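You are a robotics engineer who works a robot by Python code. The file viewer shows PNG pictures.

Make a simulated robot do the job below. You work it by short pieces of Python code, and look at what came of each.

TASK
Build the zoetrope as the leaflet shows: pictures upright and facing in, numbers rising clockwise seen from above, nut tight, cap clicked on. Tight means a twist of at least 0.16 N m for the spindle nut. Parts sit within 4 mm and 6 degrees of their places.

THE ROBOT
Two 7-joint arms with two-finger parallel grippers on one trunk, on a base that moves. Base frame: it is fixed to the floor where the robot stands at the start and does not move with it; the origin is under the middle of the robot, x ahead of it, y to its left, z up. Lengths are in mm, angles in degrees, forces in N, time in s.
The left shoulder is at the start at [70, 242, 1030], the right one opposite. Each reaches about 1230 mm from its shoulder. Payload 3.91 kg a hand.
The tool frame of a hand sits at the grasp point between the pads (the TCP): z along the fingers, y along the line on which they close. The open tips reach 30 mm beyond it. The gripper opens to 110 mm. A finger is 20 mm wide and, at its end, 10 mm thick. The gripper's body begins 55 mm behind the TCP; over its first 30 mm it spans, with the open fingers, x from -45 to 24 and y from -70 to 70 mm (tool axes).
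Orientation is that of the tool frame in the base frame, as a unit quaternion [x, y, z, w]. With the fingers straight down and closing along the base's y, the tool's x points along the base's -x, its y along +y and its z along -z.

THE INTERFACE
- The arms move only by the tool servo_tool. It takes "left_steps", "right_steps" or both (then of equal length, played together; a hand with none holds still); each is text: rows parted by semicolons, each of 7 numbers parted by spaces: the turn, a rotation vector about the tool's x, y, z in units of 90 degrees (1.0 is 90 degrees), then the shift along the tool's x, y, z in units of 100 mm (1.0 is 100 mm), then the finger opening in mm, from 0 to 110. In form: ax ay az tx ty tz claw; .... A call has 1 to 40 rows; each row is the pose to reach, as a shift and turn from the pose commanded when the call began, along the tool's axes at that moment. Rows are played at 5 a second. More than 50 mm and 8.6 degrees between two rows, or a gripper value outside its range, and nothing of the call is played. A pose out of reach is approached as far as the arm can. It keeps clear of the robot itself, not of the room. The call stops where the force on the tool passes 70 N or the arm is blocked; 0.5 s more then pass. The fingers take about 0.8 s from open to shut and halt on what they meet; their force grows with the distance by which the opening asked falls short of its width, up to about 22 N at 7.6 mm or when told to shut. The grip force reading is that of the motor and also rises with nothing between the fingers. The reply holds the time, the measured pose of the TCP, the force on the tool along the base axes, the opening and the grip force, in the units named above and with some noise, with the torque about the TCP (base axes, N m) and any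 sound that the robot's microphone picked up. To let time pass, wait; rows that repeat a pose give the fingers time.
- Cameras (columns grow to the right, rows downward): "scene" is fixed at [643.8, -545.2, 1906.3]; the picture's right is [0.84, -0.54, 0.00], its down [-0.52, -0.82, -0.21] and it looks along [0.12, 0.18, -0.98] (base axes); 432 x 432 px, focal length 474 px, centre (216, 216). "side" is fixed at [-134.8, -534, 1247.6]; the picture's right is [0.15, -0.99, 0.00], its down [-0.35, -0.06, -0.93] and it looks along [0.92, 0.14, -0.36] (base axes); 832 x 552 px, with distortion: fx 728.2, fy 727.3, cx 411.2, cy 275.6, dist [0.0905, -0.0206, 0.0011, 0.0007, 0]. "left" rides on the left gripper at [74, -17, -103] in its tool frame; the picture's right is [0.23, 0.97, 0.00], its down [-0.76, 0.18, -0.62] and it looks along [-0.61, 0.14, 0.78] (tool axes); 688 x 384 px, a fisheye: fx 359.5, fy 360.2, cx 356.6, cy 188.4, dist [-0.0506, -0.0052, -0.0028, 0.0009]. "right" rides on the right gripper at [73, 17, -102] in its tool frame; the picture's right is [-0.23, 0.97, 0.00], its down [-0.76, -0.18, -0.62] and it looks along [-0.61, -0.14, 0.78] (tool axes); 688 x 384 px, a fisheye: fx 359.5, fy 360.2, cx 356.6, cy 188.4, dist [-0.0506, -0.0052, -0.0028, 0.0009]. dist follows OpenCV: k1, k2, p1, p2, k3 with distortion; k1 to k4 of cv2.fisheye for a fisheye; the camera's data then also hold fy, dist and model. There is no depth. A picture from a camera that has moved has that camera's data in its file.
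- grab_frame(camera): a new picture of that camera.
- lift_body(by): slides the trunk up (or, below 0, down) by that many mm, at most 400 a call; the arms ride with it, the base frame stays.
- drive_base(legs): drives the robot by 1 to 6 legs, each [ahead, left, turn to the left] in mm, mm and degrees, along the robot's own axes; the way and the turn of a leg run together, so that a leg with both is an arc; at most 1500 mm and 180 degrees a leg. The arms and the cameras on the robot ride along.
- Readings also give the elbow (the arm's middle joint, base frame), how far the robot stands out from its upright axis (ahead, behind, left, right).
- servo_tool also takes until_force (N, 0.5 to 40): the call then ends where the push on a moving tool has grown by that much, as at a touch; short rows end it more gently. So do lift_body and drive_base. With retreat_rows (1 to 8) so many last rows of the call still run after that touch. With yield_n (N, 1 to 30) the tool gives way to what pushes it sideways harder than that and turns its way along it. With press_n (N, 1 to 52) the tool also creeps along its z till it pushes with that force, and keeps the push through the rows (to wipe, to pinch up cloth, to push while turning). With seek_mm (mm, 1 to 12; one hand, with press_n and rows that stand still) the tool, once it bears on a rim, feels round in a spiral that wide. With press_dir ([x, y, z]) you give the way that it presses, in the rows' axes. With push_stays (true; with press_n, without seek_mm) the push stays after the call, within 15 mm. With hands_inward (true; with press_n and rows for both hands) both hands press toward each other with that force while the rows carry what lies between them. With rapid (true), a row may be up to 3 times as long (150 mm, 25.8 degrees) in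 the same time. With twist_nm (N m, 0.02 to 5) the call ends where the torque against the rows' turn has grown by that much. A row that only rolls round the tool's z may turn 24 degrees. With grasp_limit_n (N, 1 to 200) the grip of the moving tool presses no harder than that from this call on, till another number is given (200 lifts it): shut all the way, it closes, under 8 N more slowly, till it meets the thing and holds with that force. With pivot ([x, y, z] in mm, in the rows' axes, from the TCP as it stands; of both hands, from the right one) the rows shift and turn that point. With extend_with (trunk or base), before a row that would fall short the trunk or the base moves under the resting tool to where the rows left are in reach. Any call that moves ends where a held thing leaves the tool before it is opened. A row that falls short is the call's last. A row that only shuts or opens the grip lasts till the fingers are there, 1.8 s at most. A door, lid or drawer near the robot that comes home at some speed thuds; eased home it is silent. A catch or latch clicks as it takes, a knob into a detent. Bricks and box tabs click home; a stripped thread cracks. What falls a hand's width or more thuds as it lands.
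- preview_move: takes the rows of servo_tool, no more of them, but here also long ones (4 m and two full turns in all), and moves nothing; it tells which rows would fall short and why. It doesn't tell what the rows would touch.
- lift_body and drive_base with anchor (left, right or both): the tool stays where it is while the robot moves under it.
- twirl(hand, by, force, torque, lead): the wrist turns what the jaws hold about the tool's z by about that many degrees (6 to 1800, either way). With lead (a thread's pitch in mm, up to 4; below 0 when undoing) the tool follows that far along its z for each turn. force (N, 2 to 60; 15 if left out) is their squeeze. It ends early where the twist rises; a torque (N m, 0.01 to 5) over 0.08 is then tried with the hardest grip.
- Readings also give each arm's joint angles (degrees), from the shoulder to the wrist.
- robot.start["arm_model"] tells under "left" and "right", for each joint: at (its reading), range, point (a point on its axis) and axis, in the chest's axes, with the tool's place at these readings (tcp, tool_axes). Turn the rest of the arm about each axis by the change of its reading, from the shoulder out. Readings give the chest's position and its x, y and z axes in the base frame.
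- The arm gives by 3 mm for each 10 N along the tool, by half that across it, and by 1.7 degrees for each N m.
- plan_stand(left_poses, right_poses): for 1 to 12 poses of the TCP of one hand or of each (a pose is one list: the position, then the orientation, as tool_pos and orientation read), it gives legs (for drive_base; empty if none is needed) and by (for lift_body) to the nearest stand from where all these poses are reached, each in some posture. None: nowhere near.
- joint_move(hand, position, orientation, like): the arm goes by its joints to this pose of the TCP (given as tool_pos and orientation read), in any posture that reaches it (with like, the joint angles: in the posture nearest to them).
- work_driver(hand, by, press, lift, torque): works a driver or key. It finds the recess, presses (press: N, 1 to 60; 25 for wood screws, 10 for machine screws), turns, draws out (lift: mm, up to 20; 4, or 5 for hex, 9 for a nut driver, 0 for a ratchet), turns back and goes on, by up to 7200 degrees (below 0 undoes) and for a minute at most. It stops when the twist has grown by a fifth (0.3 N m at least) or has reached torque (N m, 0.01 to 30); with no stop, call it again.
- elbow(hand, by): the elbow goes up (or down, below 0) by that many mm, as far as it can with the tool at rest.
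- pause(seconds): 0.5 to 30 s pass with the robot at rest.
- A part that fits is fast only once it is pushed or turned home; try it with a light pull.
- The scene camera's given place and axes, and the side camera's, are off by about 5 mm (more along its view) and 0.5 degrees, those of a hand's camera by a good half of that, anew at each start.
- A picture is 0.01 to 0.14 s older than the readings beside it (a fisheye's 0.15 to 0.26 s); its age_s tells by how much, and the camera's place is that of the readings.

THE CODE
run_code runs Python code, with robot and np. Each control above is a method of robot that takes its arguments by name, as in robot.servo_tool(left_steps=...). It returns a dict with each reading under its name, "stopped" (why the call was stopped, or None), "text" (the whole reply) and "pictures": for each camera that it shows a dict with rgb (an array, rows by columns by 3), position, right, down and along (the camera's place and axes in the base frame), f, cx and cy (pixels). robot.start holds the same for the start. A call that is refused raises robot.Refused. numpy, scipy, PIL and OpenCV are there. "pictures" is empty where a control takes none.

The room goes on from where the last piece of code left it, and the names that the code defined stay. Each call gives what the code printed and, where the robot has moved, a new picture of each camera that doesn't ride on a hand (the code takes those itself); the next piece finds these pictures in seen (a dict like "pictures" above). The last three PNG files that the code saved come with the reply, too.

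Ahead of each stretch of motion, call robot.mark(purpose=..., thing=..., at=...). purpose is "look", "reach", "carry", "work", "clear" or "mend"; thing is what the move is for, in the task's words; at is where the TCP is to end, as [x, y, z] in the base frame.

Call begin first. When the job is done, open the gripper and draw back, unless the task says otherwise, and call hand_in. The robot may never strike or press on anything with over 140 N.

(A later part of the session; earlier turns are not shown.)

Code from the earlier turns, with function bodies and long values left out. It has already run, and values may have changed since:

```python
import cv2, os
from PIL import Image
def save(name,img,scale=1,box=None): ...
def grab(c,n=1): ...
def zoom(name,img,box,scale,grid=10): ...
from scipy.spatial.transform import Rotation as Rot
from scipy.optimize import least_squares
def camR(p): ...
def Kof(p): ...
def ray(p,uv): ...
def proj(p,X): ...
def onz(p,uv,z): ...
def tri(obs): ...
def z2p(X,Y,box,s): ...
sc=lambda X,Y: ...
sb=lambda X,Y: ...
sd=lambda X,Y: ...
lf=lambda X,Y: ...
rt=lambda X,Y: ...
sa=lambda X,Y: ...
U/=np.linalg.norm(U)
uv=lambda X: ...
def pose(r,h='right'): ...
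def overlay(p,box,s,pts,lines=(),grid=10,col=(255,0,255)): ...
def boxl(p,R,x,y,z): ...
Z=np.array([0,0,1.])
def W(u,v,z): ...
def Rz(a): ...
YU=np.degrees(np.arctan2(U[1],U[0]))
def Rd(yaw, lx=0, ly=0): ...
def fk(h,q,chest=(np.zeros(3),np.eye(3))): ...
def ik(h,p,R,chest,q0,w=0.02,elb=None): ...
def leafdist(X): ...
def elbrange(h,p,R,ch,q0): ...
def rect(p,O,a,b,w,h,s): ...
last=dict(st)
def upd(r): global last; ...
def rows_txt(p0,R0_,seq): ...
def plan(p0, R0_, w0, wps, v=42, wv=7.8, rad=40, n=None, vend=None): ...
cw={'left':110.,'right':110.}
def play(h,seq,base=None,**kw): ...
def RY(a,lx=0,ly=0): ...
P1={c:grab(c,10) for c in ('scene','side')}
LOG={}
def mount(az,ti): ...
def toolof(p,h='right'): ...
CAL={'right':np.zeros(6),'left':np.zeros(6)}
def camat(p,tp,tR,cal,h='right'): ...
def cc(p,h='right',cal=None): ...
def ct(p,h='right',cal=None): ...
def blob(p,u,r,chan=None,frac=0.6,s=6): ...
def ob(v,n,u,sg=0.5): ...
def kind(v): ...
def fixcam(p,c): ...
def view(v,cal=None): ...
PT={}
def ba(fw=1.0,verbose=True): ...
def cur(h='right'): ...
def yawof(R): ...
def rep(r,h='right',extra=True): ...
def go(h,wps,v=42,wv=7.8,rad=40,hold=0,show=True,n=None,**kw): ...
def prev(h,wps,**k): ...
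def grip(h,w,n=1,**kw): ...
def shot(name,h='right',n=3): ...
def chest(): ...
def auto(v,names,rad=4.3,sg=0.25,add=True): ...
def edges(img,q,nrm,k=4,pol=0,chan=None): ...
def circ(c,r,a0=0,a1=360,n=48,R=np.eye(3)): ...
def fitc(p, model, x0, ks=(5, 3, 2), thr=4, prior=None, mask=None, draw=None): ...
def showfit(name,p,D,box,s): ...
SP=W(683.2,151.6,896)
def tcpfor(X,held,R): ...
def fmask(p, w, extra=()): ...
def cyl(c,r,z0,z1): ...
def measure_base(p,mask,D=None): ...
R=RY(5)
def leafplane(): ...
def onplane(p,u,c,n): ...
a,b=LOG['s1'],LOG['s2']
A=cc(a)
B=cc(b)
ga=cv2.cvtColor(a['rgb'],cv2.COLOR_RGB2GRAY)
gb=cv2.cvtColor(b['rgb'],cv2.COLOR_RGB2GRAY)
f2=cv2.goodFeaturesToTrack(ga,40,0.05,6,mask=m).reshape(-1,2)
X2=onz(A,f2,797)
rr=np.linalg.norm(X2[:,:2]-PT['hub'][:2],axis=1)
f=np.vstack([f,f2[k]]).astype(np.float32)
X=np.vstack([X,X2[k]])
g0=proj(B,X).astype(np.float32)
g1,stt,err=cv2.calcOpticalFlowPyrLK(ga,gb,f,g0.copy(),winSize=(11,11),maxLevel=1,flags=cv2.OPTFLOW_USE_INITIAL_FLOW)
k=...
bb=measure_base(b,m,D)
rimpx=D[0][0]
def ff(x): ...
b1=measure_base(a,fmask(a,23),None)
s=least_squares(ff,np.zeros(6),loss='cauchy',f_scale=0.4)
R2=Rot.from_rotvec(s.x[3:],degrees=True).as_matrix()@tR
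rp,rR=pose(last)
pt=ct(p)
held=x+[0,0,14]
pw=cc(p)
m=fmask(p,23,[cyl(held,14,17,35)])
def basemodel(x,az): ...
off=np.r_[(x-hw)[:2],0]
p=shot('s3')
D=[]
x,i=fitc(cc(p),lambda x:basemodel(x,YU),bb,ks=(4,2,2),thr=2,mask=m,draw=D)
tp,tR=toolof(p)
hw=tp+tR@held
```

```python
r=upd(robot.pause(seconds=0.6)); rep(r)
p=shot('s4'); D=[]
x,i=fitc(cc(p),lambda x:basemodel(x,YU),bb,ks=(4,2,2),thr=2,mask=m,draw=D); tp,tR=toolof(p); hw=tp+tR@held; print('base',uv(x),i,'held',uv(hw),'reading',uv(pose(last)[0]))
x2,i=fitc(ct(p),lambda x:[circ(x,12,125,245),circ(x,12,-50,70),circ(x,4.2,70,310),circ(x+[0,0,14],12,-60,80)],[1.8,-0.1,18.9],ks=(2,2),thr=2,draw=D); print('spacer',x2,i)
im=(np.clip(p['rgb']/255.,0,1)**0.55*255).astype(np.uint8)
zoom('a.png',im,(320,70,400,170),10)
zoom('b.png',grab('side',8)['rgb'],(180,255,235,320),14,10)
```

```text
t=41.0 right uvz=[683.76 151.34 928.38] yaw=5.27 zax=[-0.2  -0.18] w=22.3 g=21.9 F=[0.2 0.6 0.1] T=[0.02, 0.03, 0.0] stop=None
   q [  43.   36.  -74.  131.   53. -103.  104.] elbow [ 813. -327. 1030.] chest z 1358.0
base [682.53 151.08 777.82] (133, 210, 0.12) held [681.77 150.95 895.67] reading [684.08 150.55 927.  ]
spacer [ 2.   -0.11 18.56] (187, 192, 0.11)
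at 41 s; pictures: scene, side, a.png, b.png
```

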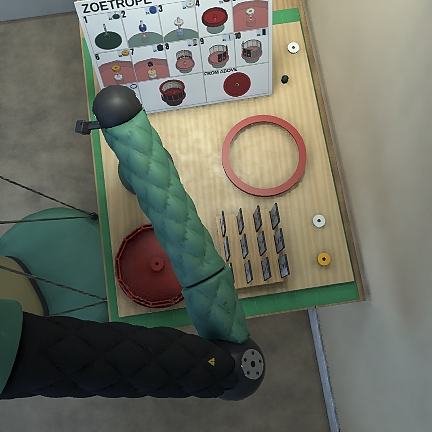

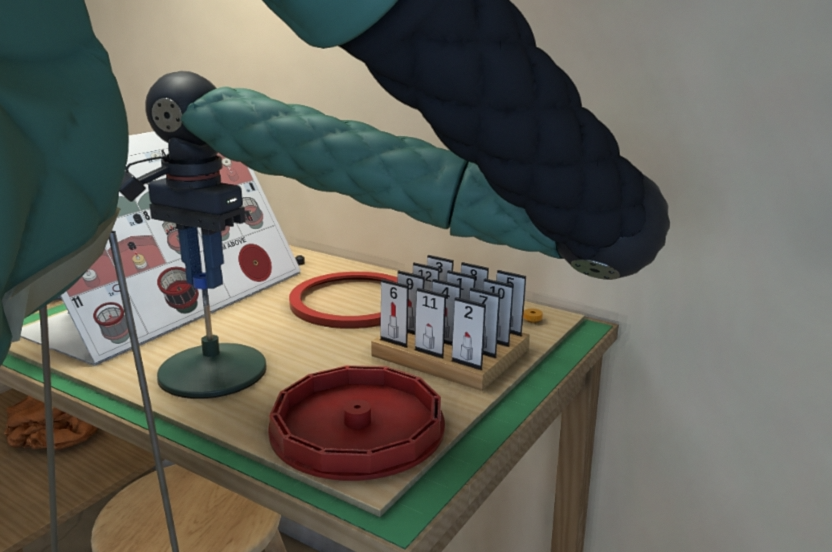

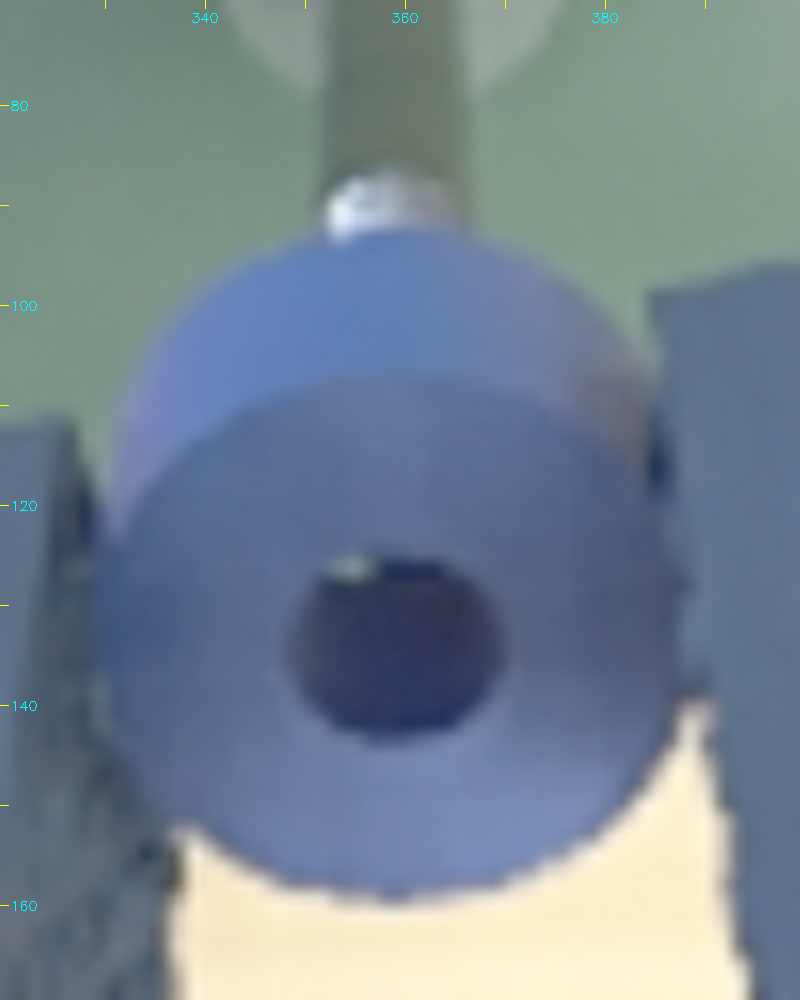

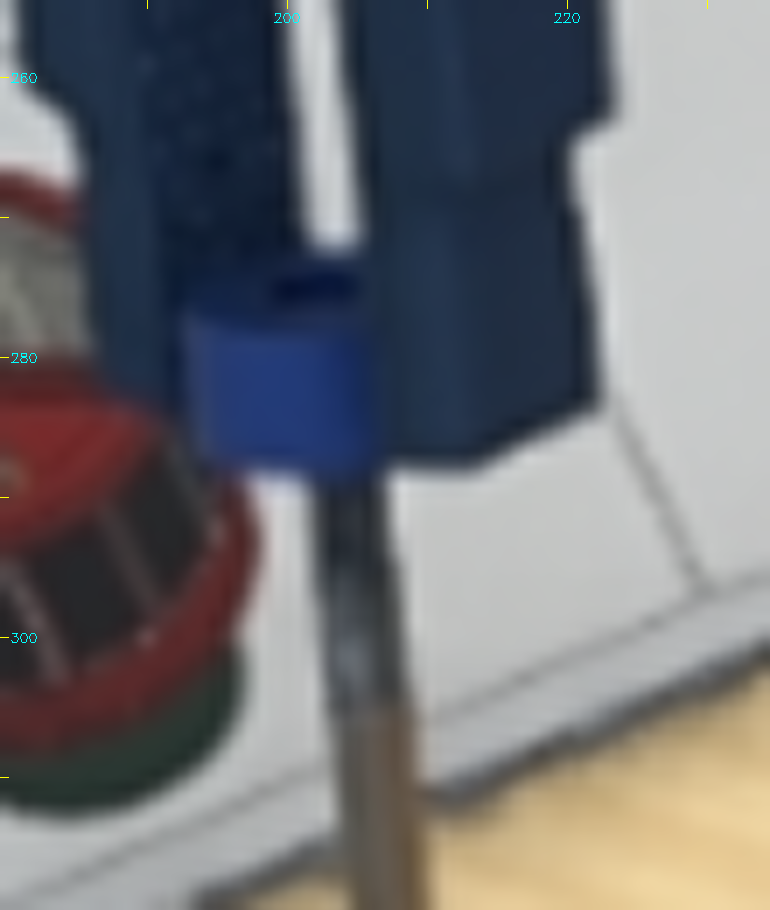

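```python
tp,tR=cur(); off=W(1.4,0.3,0)
r=go('right',[(tp+off+Z*0.7,tR,0),(tp+off-Z*14,tR,0)],v=2.5,rad=0.5,until_force=5,hold=3)
p=shot('s5'); D=[]
x,i=fitc(cc(p),lambda x:basemodel(x,YU),bb,ks=(4,2,2),thr=2,mask=m,draw=D); tp,tR=toolof(p); hw=tp+tR@held; print('base',uv(x),i,'held',uv(hw),'reading',uv(pose(last)[0]))
showfit('a.png',p,D,(250,0,460,180),4)
```

```text
t=43.5 right uvz=[684.43 152.42 913.28] yaw=5.25 zax=[-0.13 -0.24] w=22.3 g=22.0 F=[-0.7 -0.7  0.4] T=[-0.01, -0.03, 0.01] stop=None
   q [  42.   36.  -74.  130.   52. -102.  103.] elbow [ 810. -330. 1027.] chest z 1358.0
base [682.15 151.5  776.42] (129, 210, 0.14) held [682.48 152.   880.58] reading [686.75 151.18 913.7 ]
at 44 s; pictures: scene, side, a.png
```

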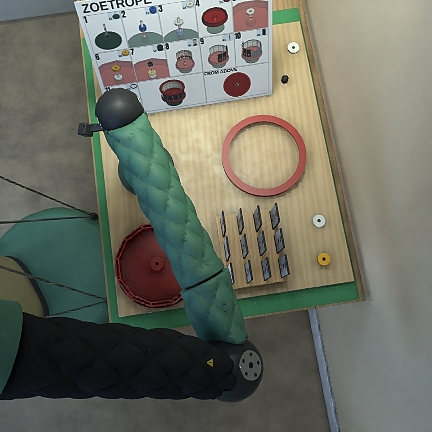

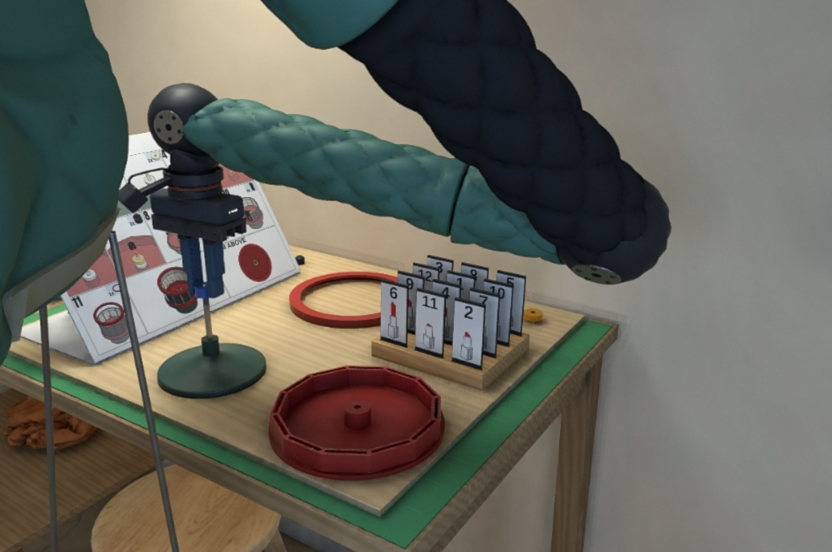

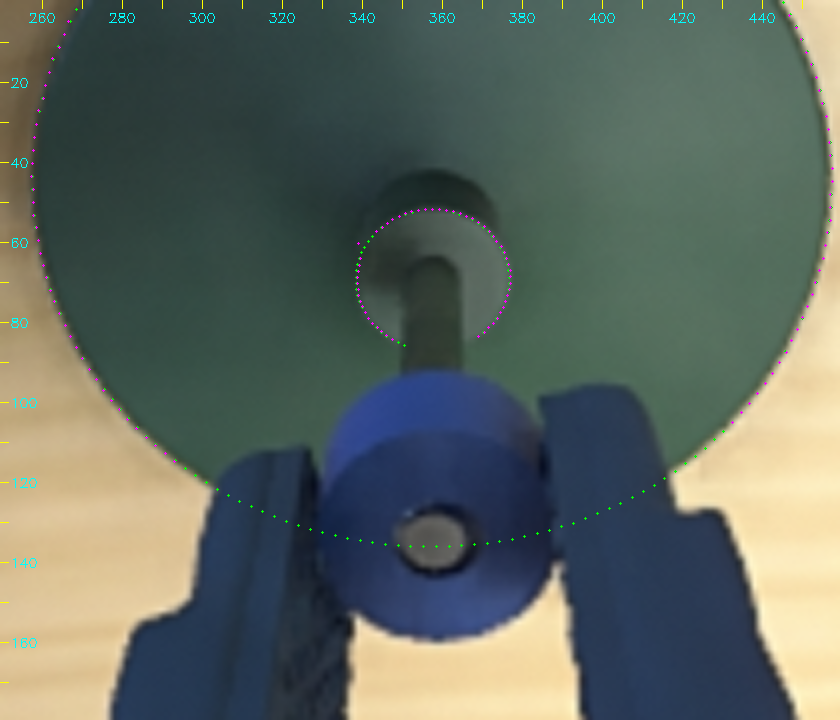

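```python
tp,tR=cur()
r=go('right',[(tp-Z*64,tR,0)],v=6,until_force=6,hold=1)
p=shot('s6'); D=[]
x,i=fitc(cc(p),lambda x:[circ(x,70,YU-150,YU+150,150)+(1,)],bb,ks=(5,2,2),mask=m,draw=D); tp,tR=toolof(p); hw=tp+tR@held; print('base',uv(x),i,'held',uv(hw),'height over rim',hw[2]-x[2])
showfit('a.png',p,D,(220,0,500,220),4)
```

```text
t=45.1 right uvz=[685.11 151.76 899.75] yaw=5.25 zax=[-0.23 -0.21] w=22.3 g=22.6 F=[ 0.6 -0.9  0.3] T=[-0.01, 0.01, 0.02] stop=stopped in row 5 (right hand): the force on the tool changed by as much as was asked; the commanded pose now lies on the row's line, as far along as the tool got
   q [  42.   36.  -75.  129.   50. -101.  102.] elbow [ 803. -333. 1022.] chest z 1358.0
    ["stopped in row 5 (right hand): the force on the tool changed by as much as was asked; the commanded pose now lies on the row's line, as far along as the tool got"]
base [682.58 151.13 777.15] (75, 150, 0.1) held [683.11 151.35 867.04] height over rim 89.89618401287032
at 45 s; pictures: scene, side, a.png
```

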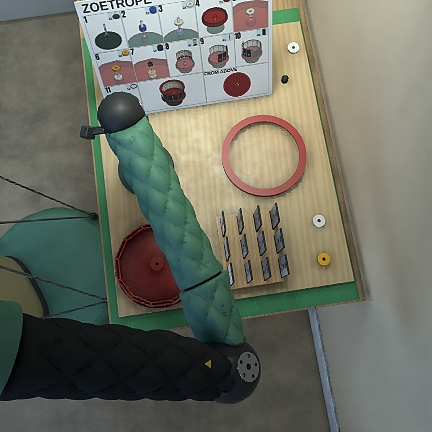

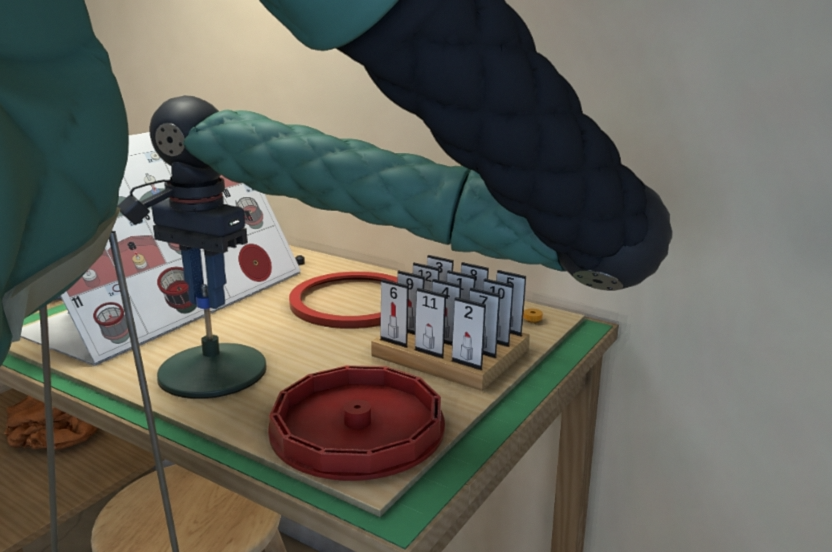

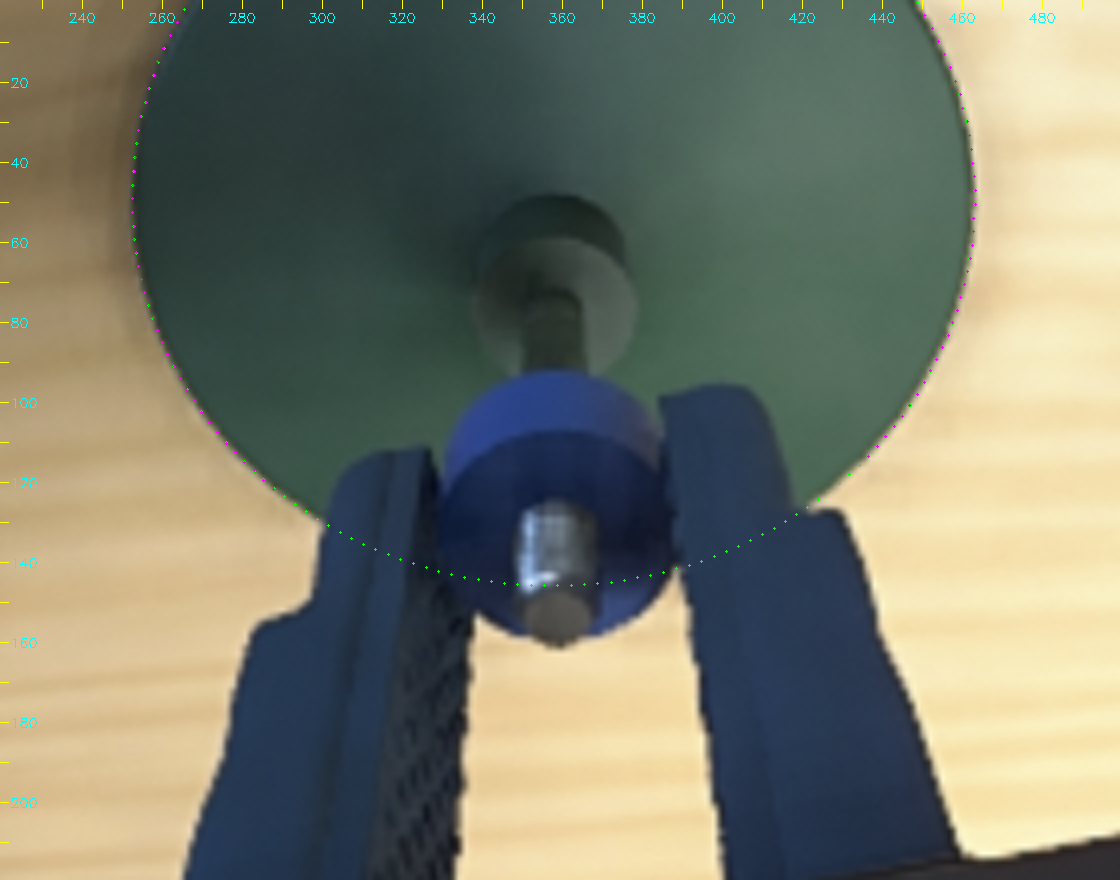

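```python
tp,tR=cur(); off=W(-0.45,-0.2,0)
r=go('right',[(tp+off+Z*0.5,tR,0),(tp+off-Z*50,tR,0)],v=4,rad=0.5,until_force=7,hold=1)
p=shot('s7'); D=[]
x,i=fitc(cc(p),lambda x:[circ(x,70,YU-150,YU+150,150)+(1,)],bb,ks=(5,2,2),mask=m,draw=D); tp,tR=toolof(p); hw=tp+tR@held; print('base',uv(x),i,'held',uv(hw),'height over rim',hw[2]-x[2])
showfit('a.png',p,D,(220,0,500,240),4)
```

```text
t=48.0 right uvz=[684.42 151.72 867.74] yaw=5.21 zax=[-0.01 -0.31] w=22.3 g=22.3 F=[ 2.  -1.8 -1. ] T=[-0.05, -0.05, 0.02] stop=stopped in row 12 (right hand): the force on the tool changed by as much as was asked; the commanded pose now lies on the row's line, as far along as the tool got
   q [ 40.  36. -76. 127.  47. -99. 101.] elbow [ 792. -339. 1011.] chest z 1358.0
    ["stopped in row 12 (right hand): the force on the tool changed by as much as was asked; the commanded pose now lies on the row's line, as far along as the tool got"]
base [682.9  150.84 778.49] (86, 150, 0.11) held [682.54 151.27 835.03] height over rim 56.54420584663069
at 48 s; pictures: scene, side, a.png
```

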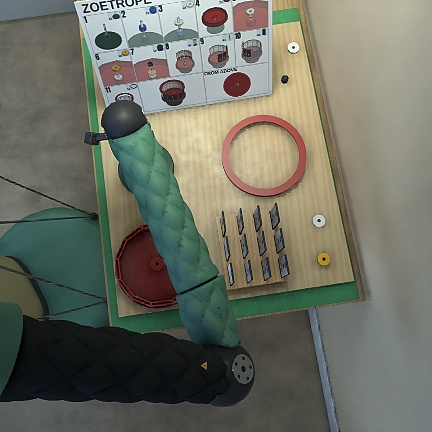

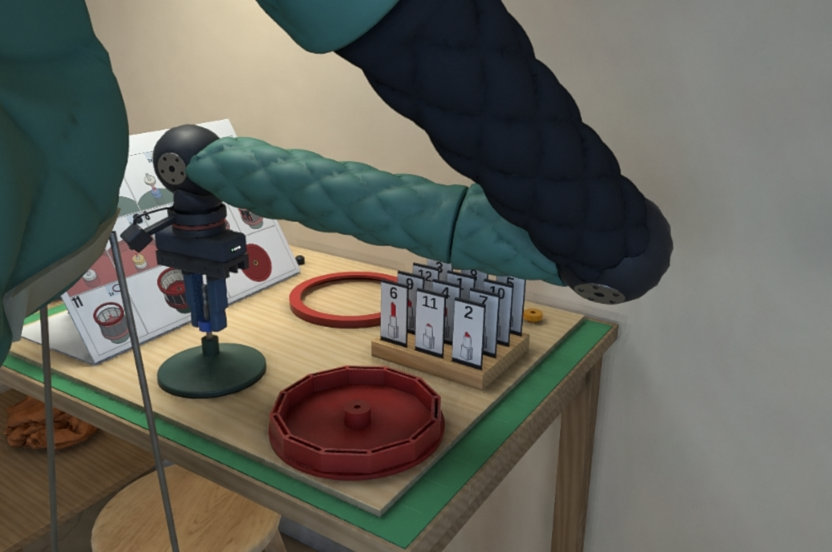

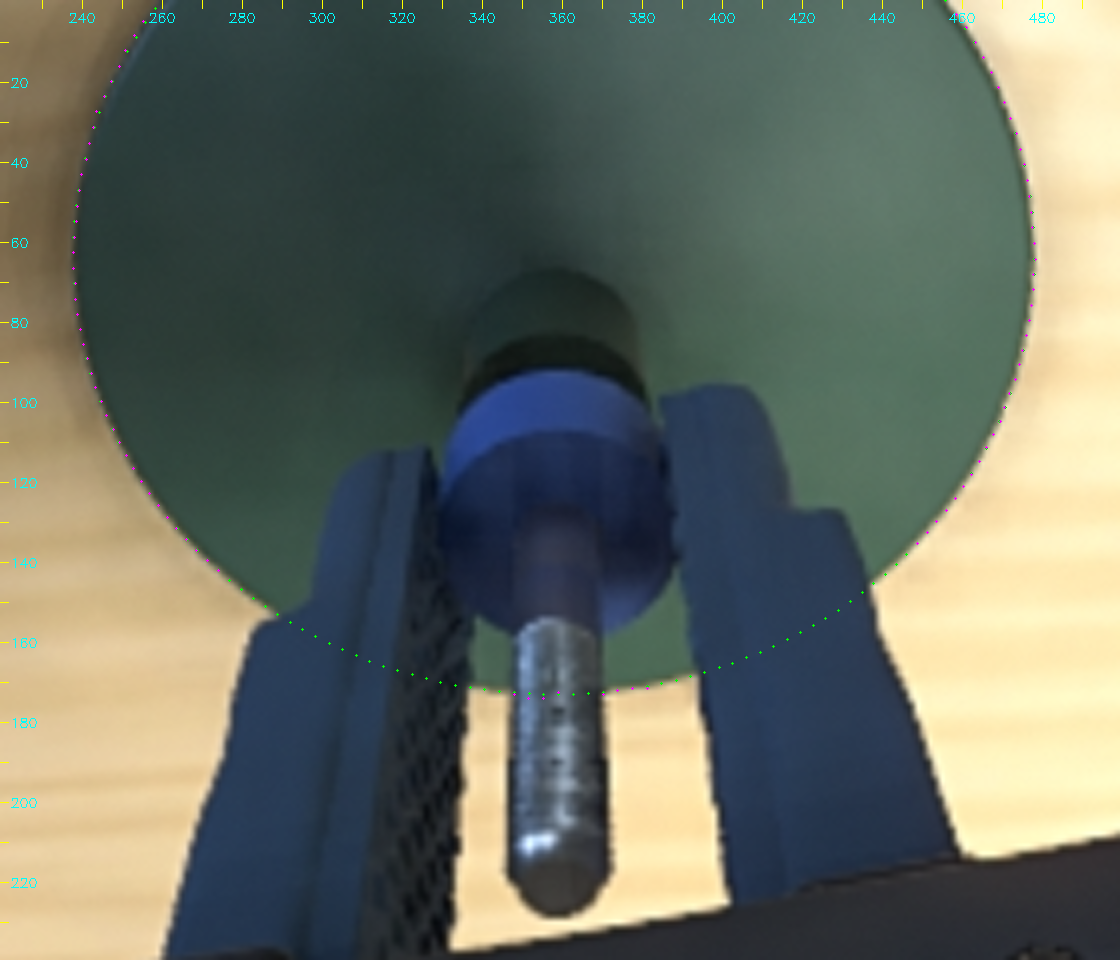

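```python
tp,tR=cur(); off=W(0.3,-0.3,0)
r=go('right',[(tp+off-Z*18,tR,0)],v=3,until_force=8,yield_n=2,hold=1)
p=shot('s8'); D=[]
x,i=fitc(cc(p),lambda x:[circ(x,70,YU-150,YU+150,150)+(1,)],bb,ks=(5,2,2),mask=m,draw=D); tp,tR=toolof(p); hw=tp+tR@held; print('base',uv(x),i,'held',uv(hw),'height over rim',hw[2]-x[2])
showfit('a.png',p,D,(220,0,500,240),4)
```

```text
t=50.3 right uvz=[684.43 153.04 853.06] yaw=5.24 zax=[-0.14 -0.26] w=22.3 g=21.6 F=[ 0.  -0.5  1.1] T=[-0.01, 0.03, 0.01] stop=stopped in row 9 (right hand): the force on the tool changed by as much as was asked; the commanded pose now lies on the row's line, as far along as the tool got
   q [ 39.  36. -76. 126.  46. -98. 100.] elbow [ 787. -342. 1007.] chest z 1357.9
    ["stopped in row 9 (right hand): the force on the tool changed by as much as was asked; the commanded pose now lies on the row's line, as far along as the tool got"]
base [682.78 152.37 778.02] (90, 150, 0.11) held [682.47 152.61 820.36] height over rim 42.3421226917161
at 50 s; pictures: scene, side, a.png
```

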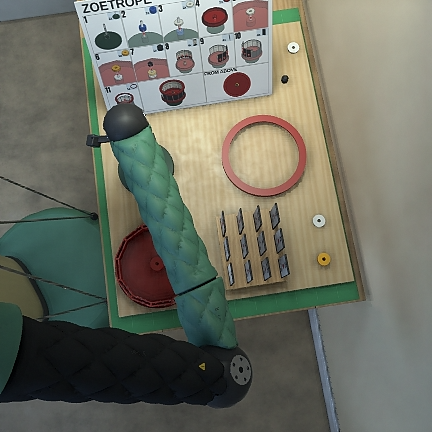

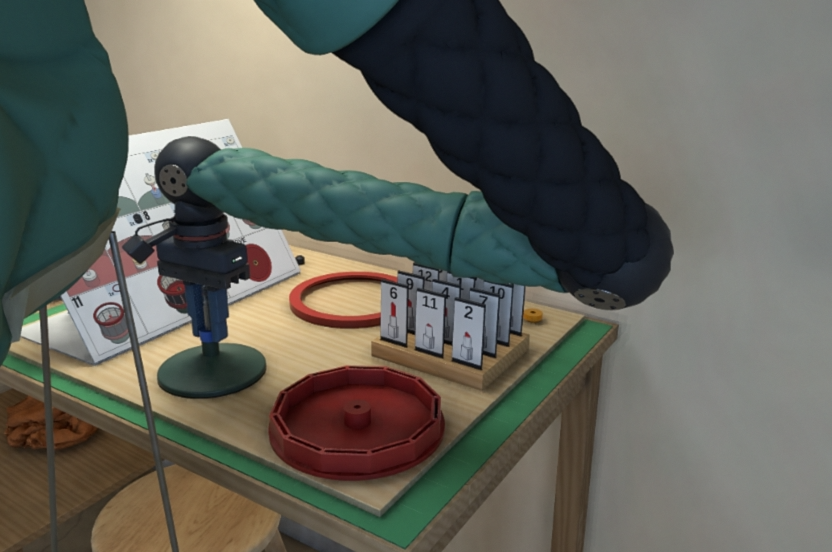

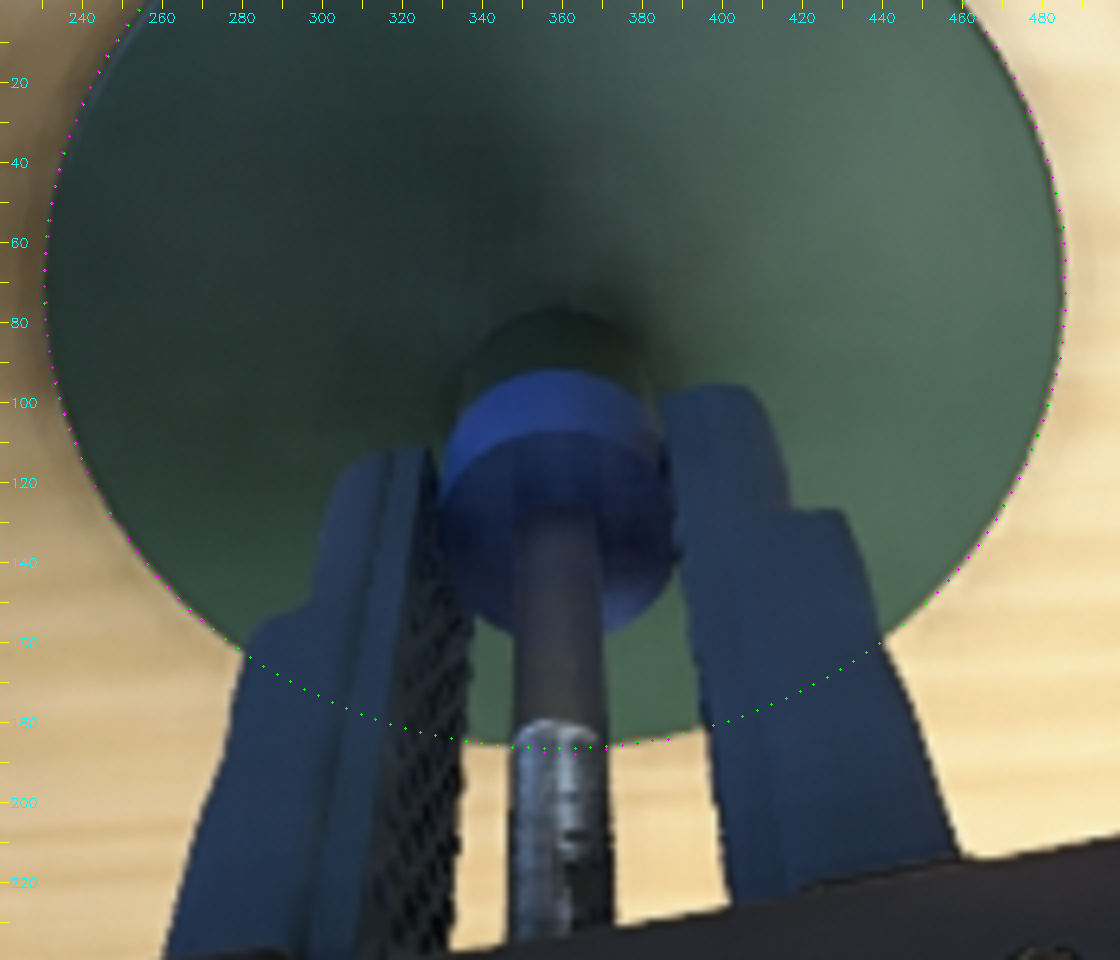

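```python
tp,tR=cur()
robot.mark(purpose='clear',thing='blue spacer',at=list(tp+Z*90))
r=grip('right',46)
g=PT['w1'].copy(); g[2]=802
robot.mark(purpose='reach',thing='first white washer',at=list(g))
r=go('right',[(np.r_[tp[:2],950],RY(5),46),(np.r_[g[:2],950],RY(5),46),(g+Z*25,RY(5),46)],rad=45,hold=2)
p=shot('w1a'); D=[]
x,i=fitc(cc(p),lambda x:[circ(x[:3],x[3],YU-70,YU+70),circ(x[:3],x[3],YU+120,YU+240),circ(x[:3],x[4])],[*PT['w1'][:2],775.4,14,4.2],ks=(4,2,2),prior=lambda y:[(y[2]-775.4)*20],draw=D,mask=fmask(p,46)); print(uv(x[:3]),x[3:],i)
showfit('a.png',p,D,(270,20,450,190),6)
```

```text
t=50.8 right uvz=[685.2  152.67 852.77] yaw=5.28 zax=[-0.31 -0.39] w=45.7 g=0.1 F=[ 0.1 -1.   0.5] T=[0.02, -0.04, -0.05] stop=None
t=55.7 right uvz=[1083.96  -45.65  828.61] yaw=5.25 zax=[0.33 0.09] w=45.7 g=0.2 F=[ 0.1 -0.2 -0.4] T=[0.0, -0.02, 0.06] stop=None
   q [ 45.  52. -63.  94.  63. -81.  56.] elbow [ 808. -460. 1117.] chest z 1356.3
[1087.91  -45.47  775.4 ] [12.58  5.69] (19, 144, 0.3)
at 56 s; pictures: scene, side, a.png
```

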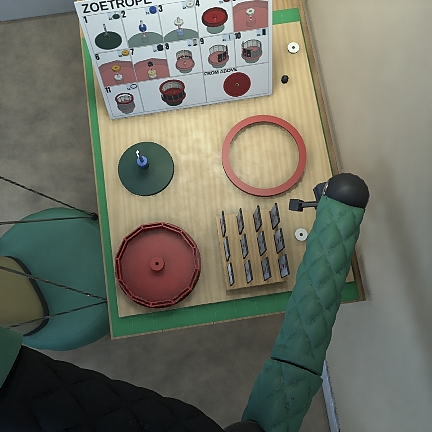

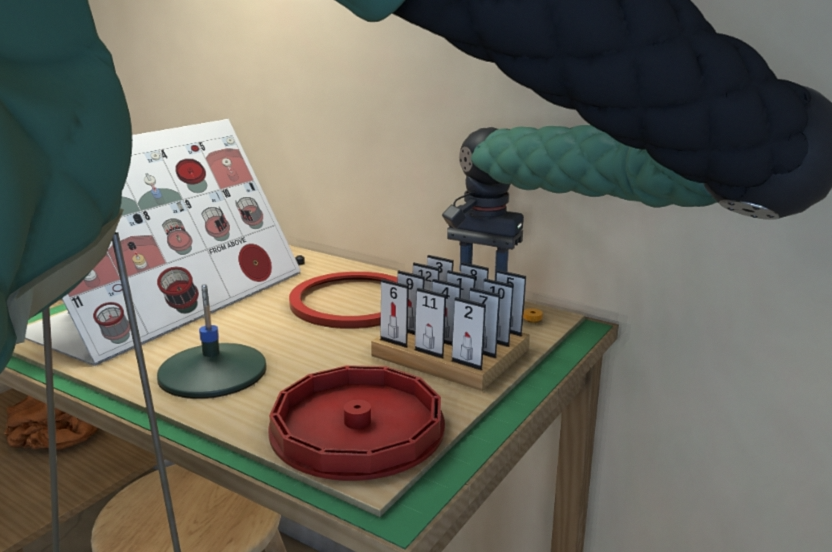

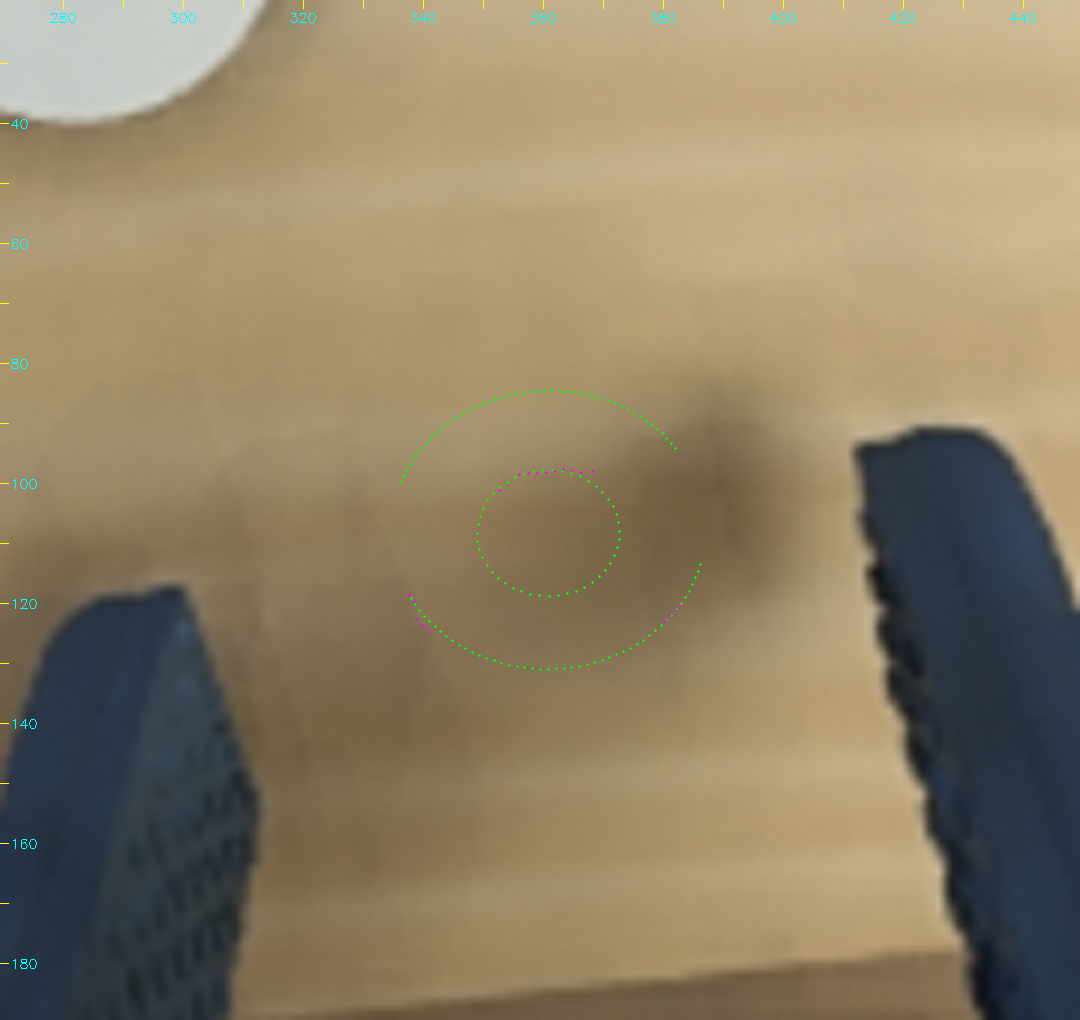

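```python
p=shot('w1a'); zoom('a.png',p['rgb'],(0,0,688,384),2,20)
s=grab('scene',6); 
Image.fromarray(np.hstack([zoom(None,P1['scene']['rgb'],(200,20,360,310),4),zoom(None,s['rgb'],(200,20,360,310),4)])).save('b.png')
c=blob(s,(301,234.5),1.6); print(c,uv(onz(view('scene'),c,775.4)))
print(last['text'])
```

```text
[300.82 234.06] [1034.38  -72.52  775.4 ]
time_s: 55.7
left_tool_pos: [777.2, 183.1, 1429.9]
left_orientation: [0.001, 1.0, 0.001, -0.002]
left_wrist_force: [-1.0, 0.9, 0.1]
left_mean force: [0.22, 0.02, 0.16]
left_torque: [0.0, 0.0, -0.01]
left_width: 109.9
left_grip_force: 0.2
left_joint angles: [112.9, 62.3, -82.2, 125.0, -64.8, 106.1, -113.0]
left_elbow: [549.2, 610.0, 1472.3]
right_tool_pos: [974.4, -479.5, 827.0]
right_orientation: [0.162, 0.987, 0.001, 0.002]
right_wrist_force: [0.0, -0.2, -0.4]
right_mean force: [0.29, 0.13, -0.27]
right_torque: [0.0, -0.02, 0.06]
right_width: 45.7
right_grip_force: 0.2
right_joint angles: [45.1, 52.4, -63.2, 93.6, 63.0, -80.6, 55.5]
right_elbow: [553.8, -747.2, 1117.1]
right joints allow a turn about the tool's z of: [180.0, -230.0]
trunk travel left (down, up): [-803.0, 137.0]
robot x, y, heading: [218.4, -95.1, 0.0]
stands out: [814.0, 270.0, 788.0, 746.0]
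chest position: [230.4, -96.3, 1356.3]
chest axes: [[1.0, -0.0006, -0.0081], [0.0006, 1.0, 0.0001], [0.0081, -0.0001, 1.0]]
at 56 s; pictures: a.png, b.png
```

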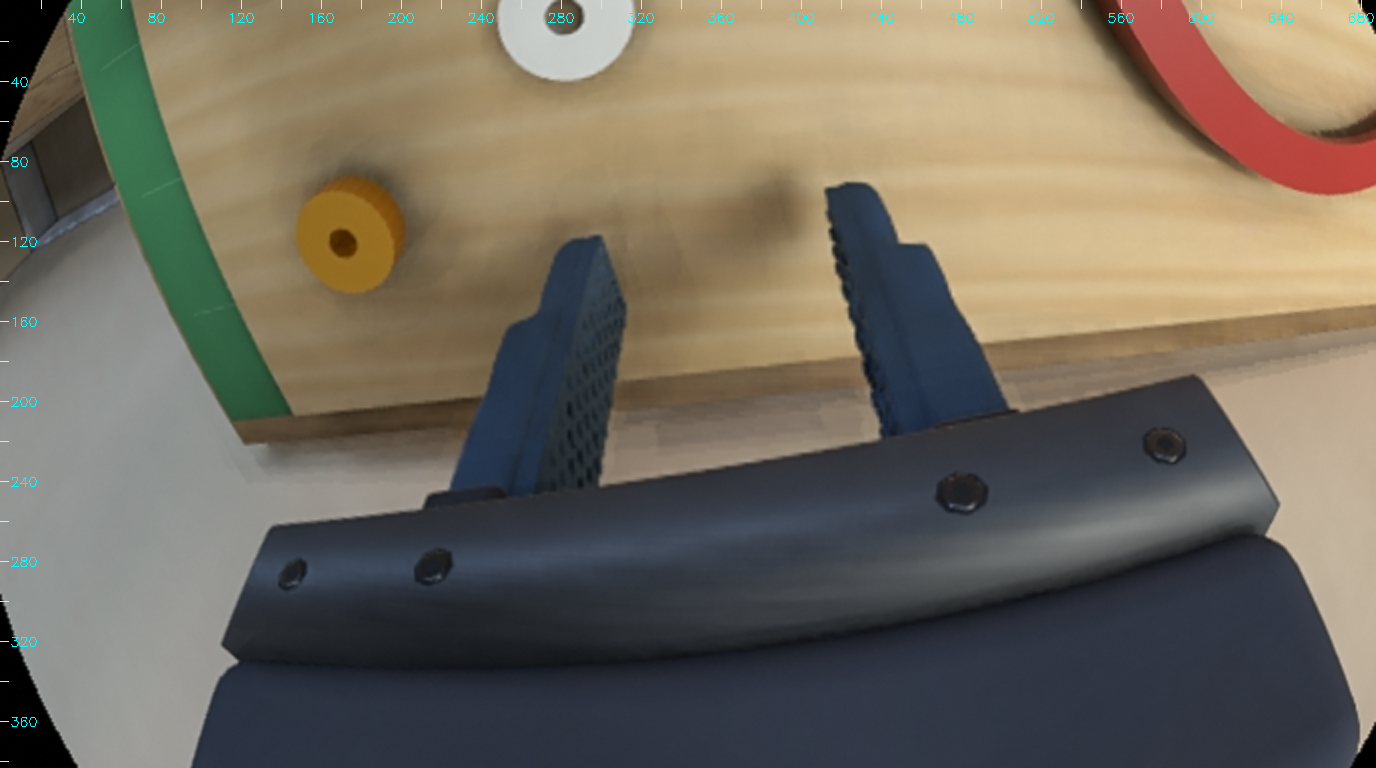

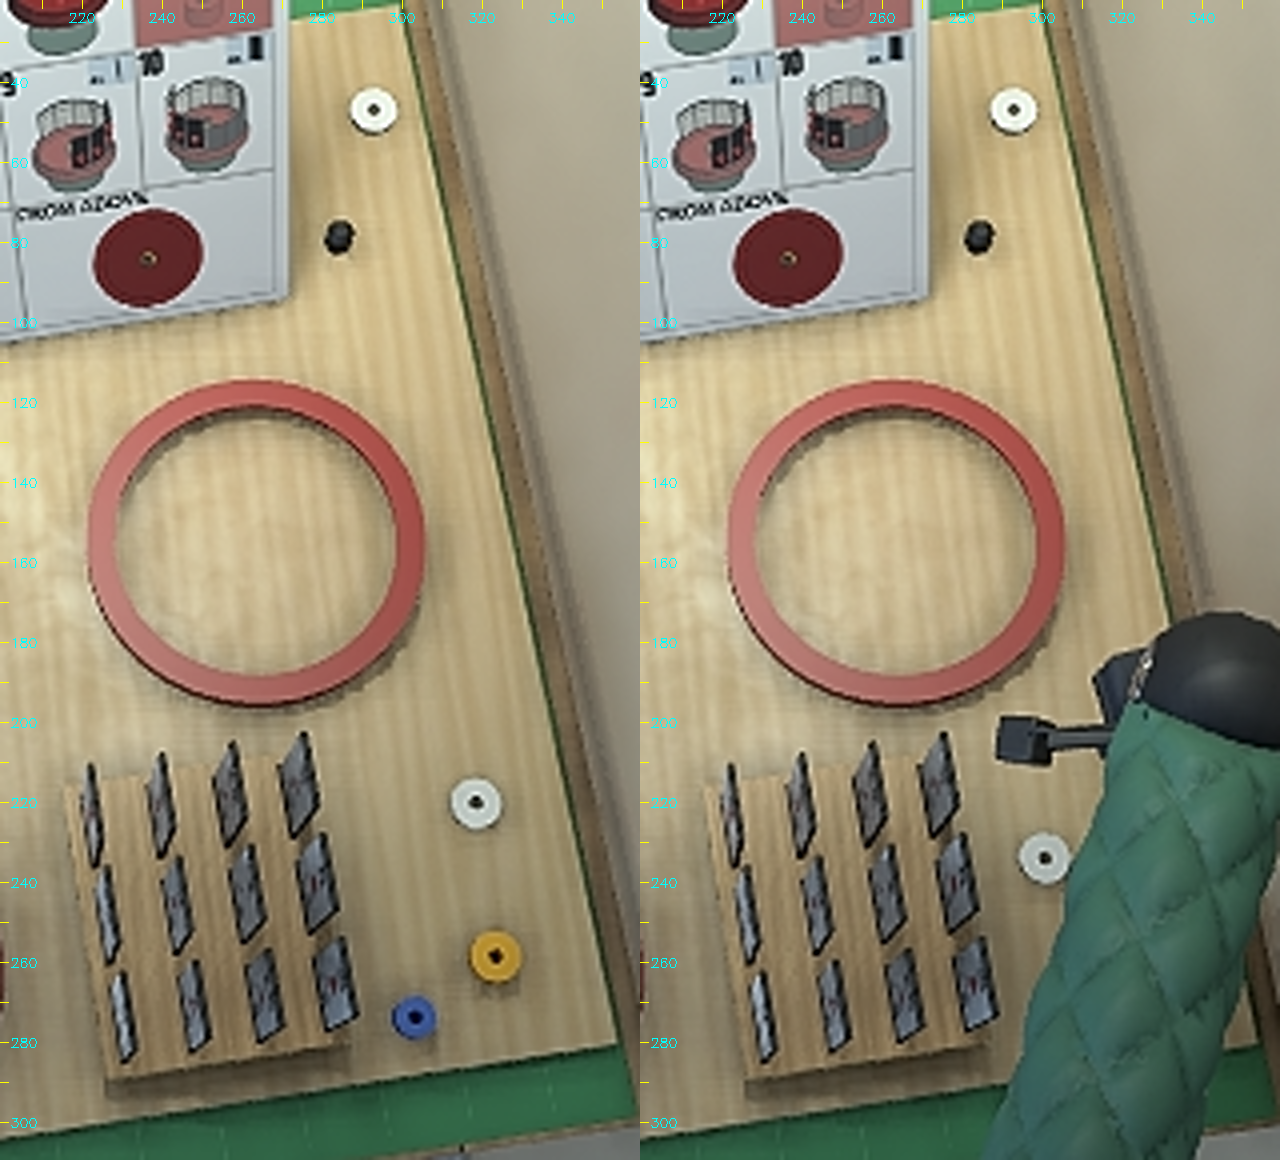

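```python
p=LOG['w1a']; pw=cc(p); c0=onz(pw,(281.5,8),775.4); D=[]
def washer_model(x,az,r=14,rh=4.2): return [circ(x[:3],r,az-75,az+75),circ(x[:3],r,az+110,az+250),circ(x[:3],rh)]
x,i=fitc(pw,lambda x:[circ(x[:3],x[3],YU-100,YU+100),circ(x[:3],x[4],YU-100,YU+100)],[*c0,14,4.2],ks=(4,2,2),prior=lambda y:[(y[2]-775.4)*20],draw=D); print(uv(x[:3]),x[3:],i)
g=np.r_[x[:2],802]
robot.mark(purpose='reach',thing='first white washer',at=list(g))
r=go('right',[(g+Z*22,RY(5),46)],v=25,hold=2)
p=shot('w1b'); D=[]
x,i=fitc(cc(p),lambda x:washer_model(x,YU,x[3],x[4]),[*g[:2],775.4,14,4.2],ks=(5,2,2),prior=lambda y:[(y[2]-775.4)*20],draw=D,mask=fmask(p,46)); print(uv(x[:3]),x[3:],i)
showfit('a.png',p,D,(270,20,450,190),6)
```

```text
[1032.72  -72.73  775.4 ] [15.22  4.3 ] (93, 96, 0.07)
t=57.2 right uvz=[1031.55  -71.52  825.25] yaw=4.62 zax=[-0.26  0.09] w=45.7 g=0.1 F=[-0.3 -0.3  0.1] T=[-0.01, -0.03, -0.02] stop=None
   q [ 41.  57. -63. 101.  62. -80.  59.] elbow [ 783. -499. 1127.] chest z 1356.3
[1033.45  -72.78  775.4 ] [15.31  4.26] (144, 144, 0.11)
at 57 s; pictures: scene, side, a.png
```

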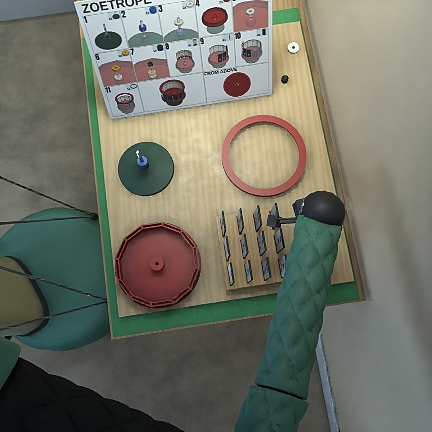

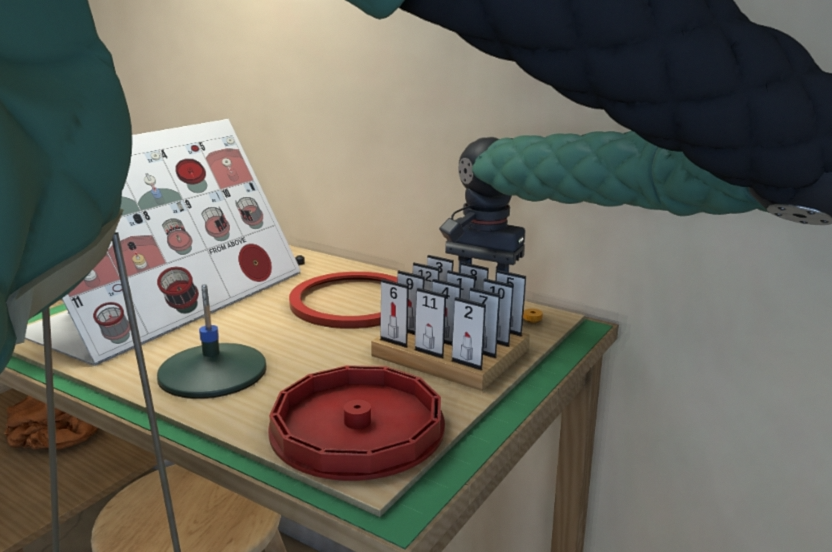

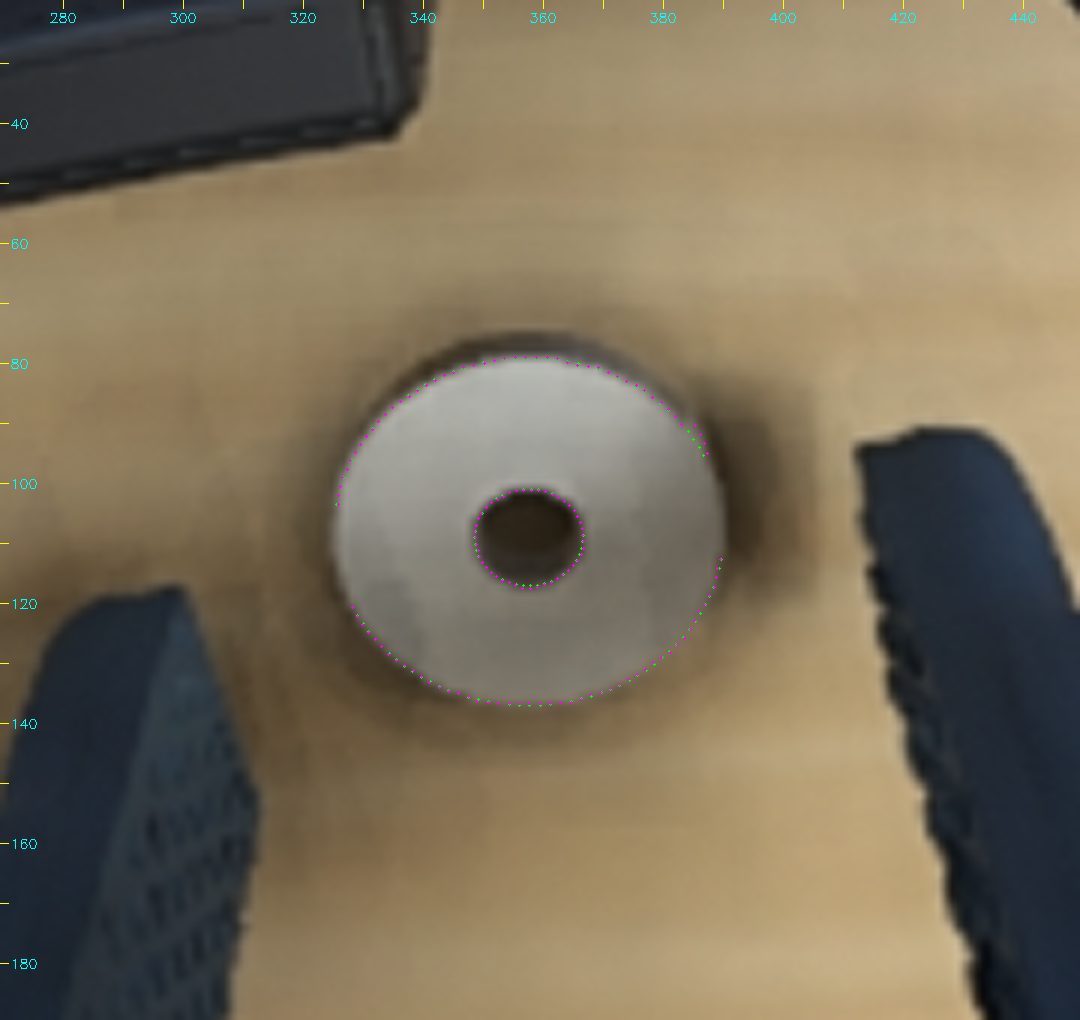

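```python
g=np.r_[x[:2],797]-U*1.0
r=go('right',[(g,RY(5),46)],v=4,until_force=4)
p=shot('w1c'); print('reading',uv(pose(last)[0]))
tp,tR=cur()
r=upd(robot.servo_tool(right_steps='0 0 0 0 0 -0.01 46; 0 0 0 0 0 -0.01 0')); cw['right']=0; rep(r)
r=grip('right',0) if r['right_grip_force']<15 else r
p=shot('w1d'); zoom('a.png',p['rgb'],(270,20,450,190),6)
```

```text
t=59.5 right uvz=[1032.27  -72.48  802.86] yaw=5.27 zax=[ 0.05 -0.02] w=45.7 g=0.1 F=[-0.6 -0.5  0.6] T=[0.01, 0.01, -0.01] stop=stopped in row 9 (right hand): the force on the tool changed by as much as was asked; the commanded pose now lies on the row's line, as far along as the tool got
   q [ 41.  56. -64.  99.  62. -78.  59.] elbow [ 780. -494. 1121.] chest z 1356.0
    ["stopped in row 9 (right hand): the force on the tool changed by as much as was asked; the commanded pose now lies on the row's line, as far along as the tool got"]
reading [1032.98  -74.17  801.  ]
t=60.4 right uvz=[1033.03  -72.36  801.97] yaw=5.12 zax=[0.06 0.03] w=28.9 g=21.5 F=[0.5 0.8 0.7] T=[0.03, 0.02, -0.03] stop=None
   q [ 41.  56. -64.  99.  62. -78.  59.] elbow [ 785. -497. 1117.] chest z 1356.6
at 60 s; pictures: scene, side, a.png
```

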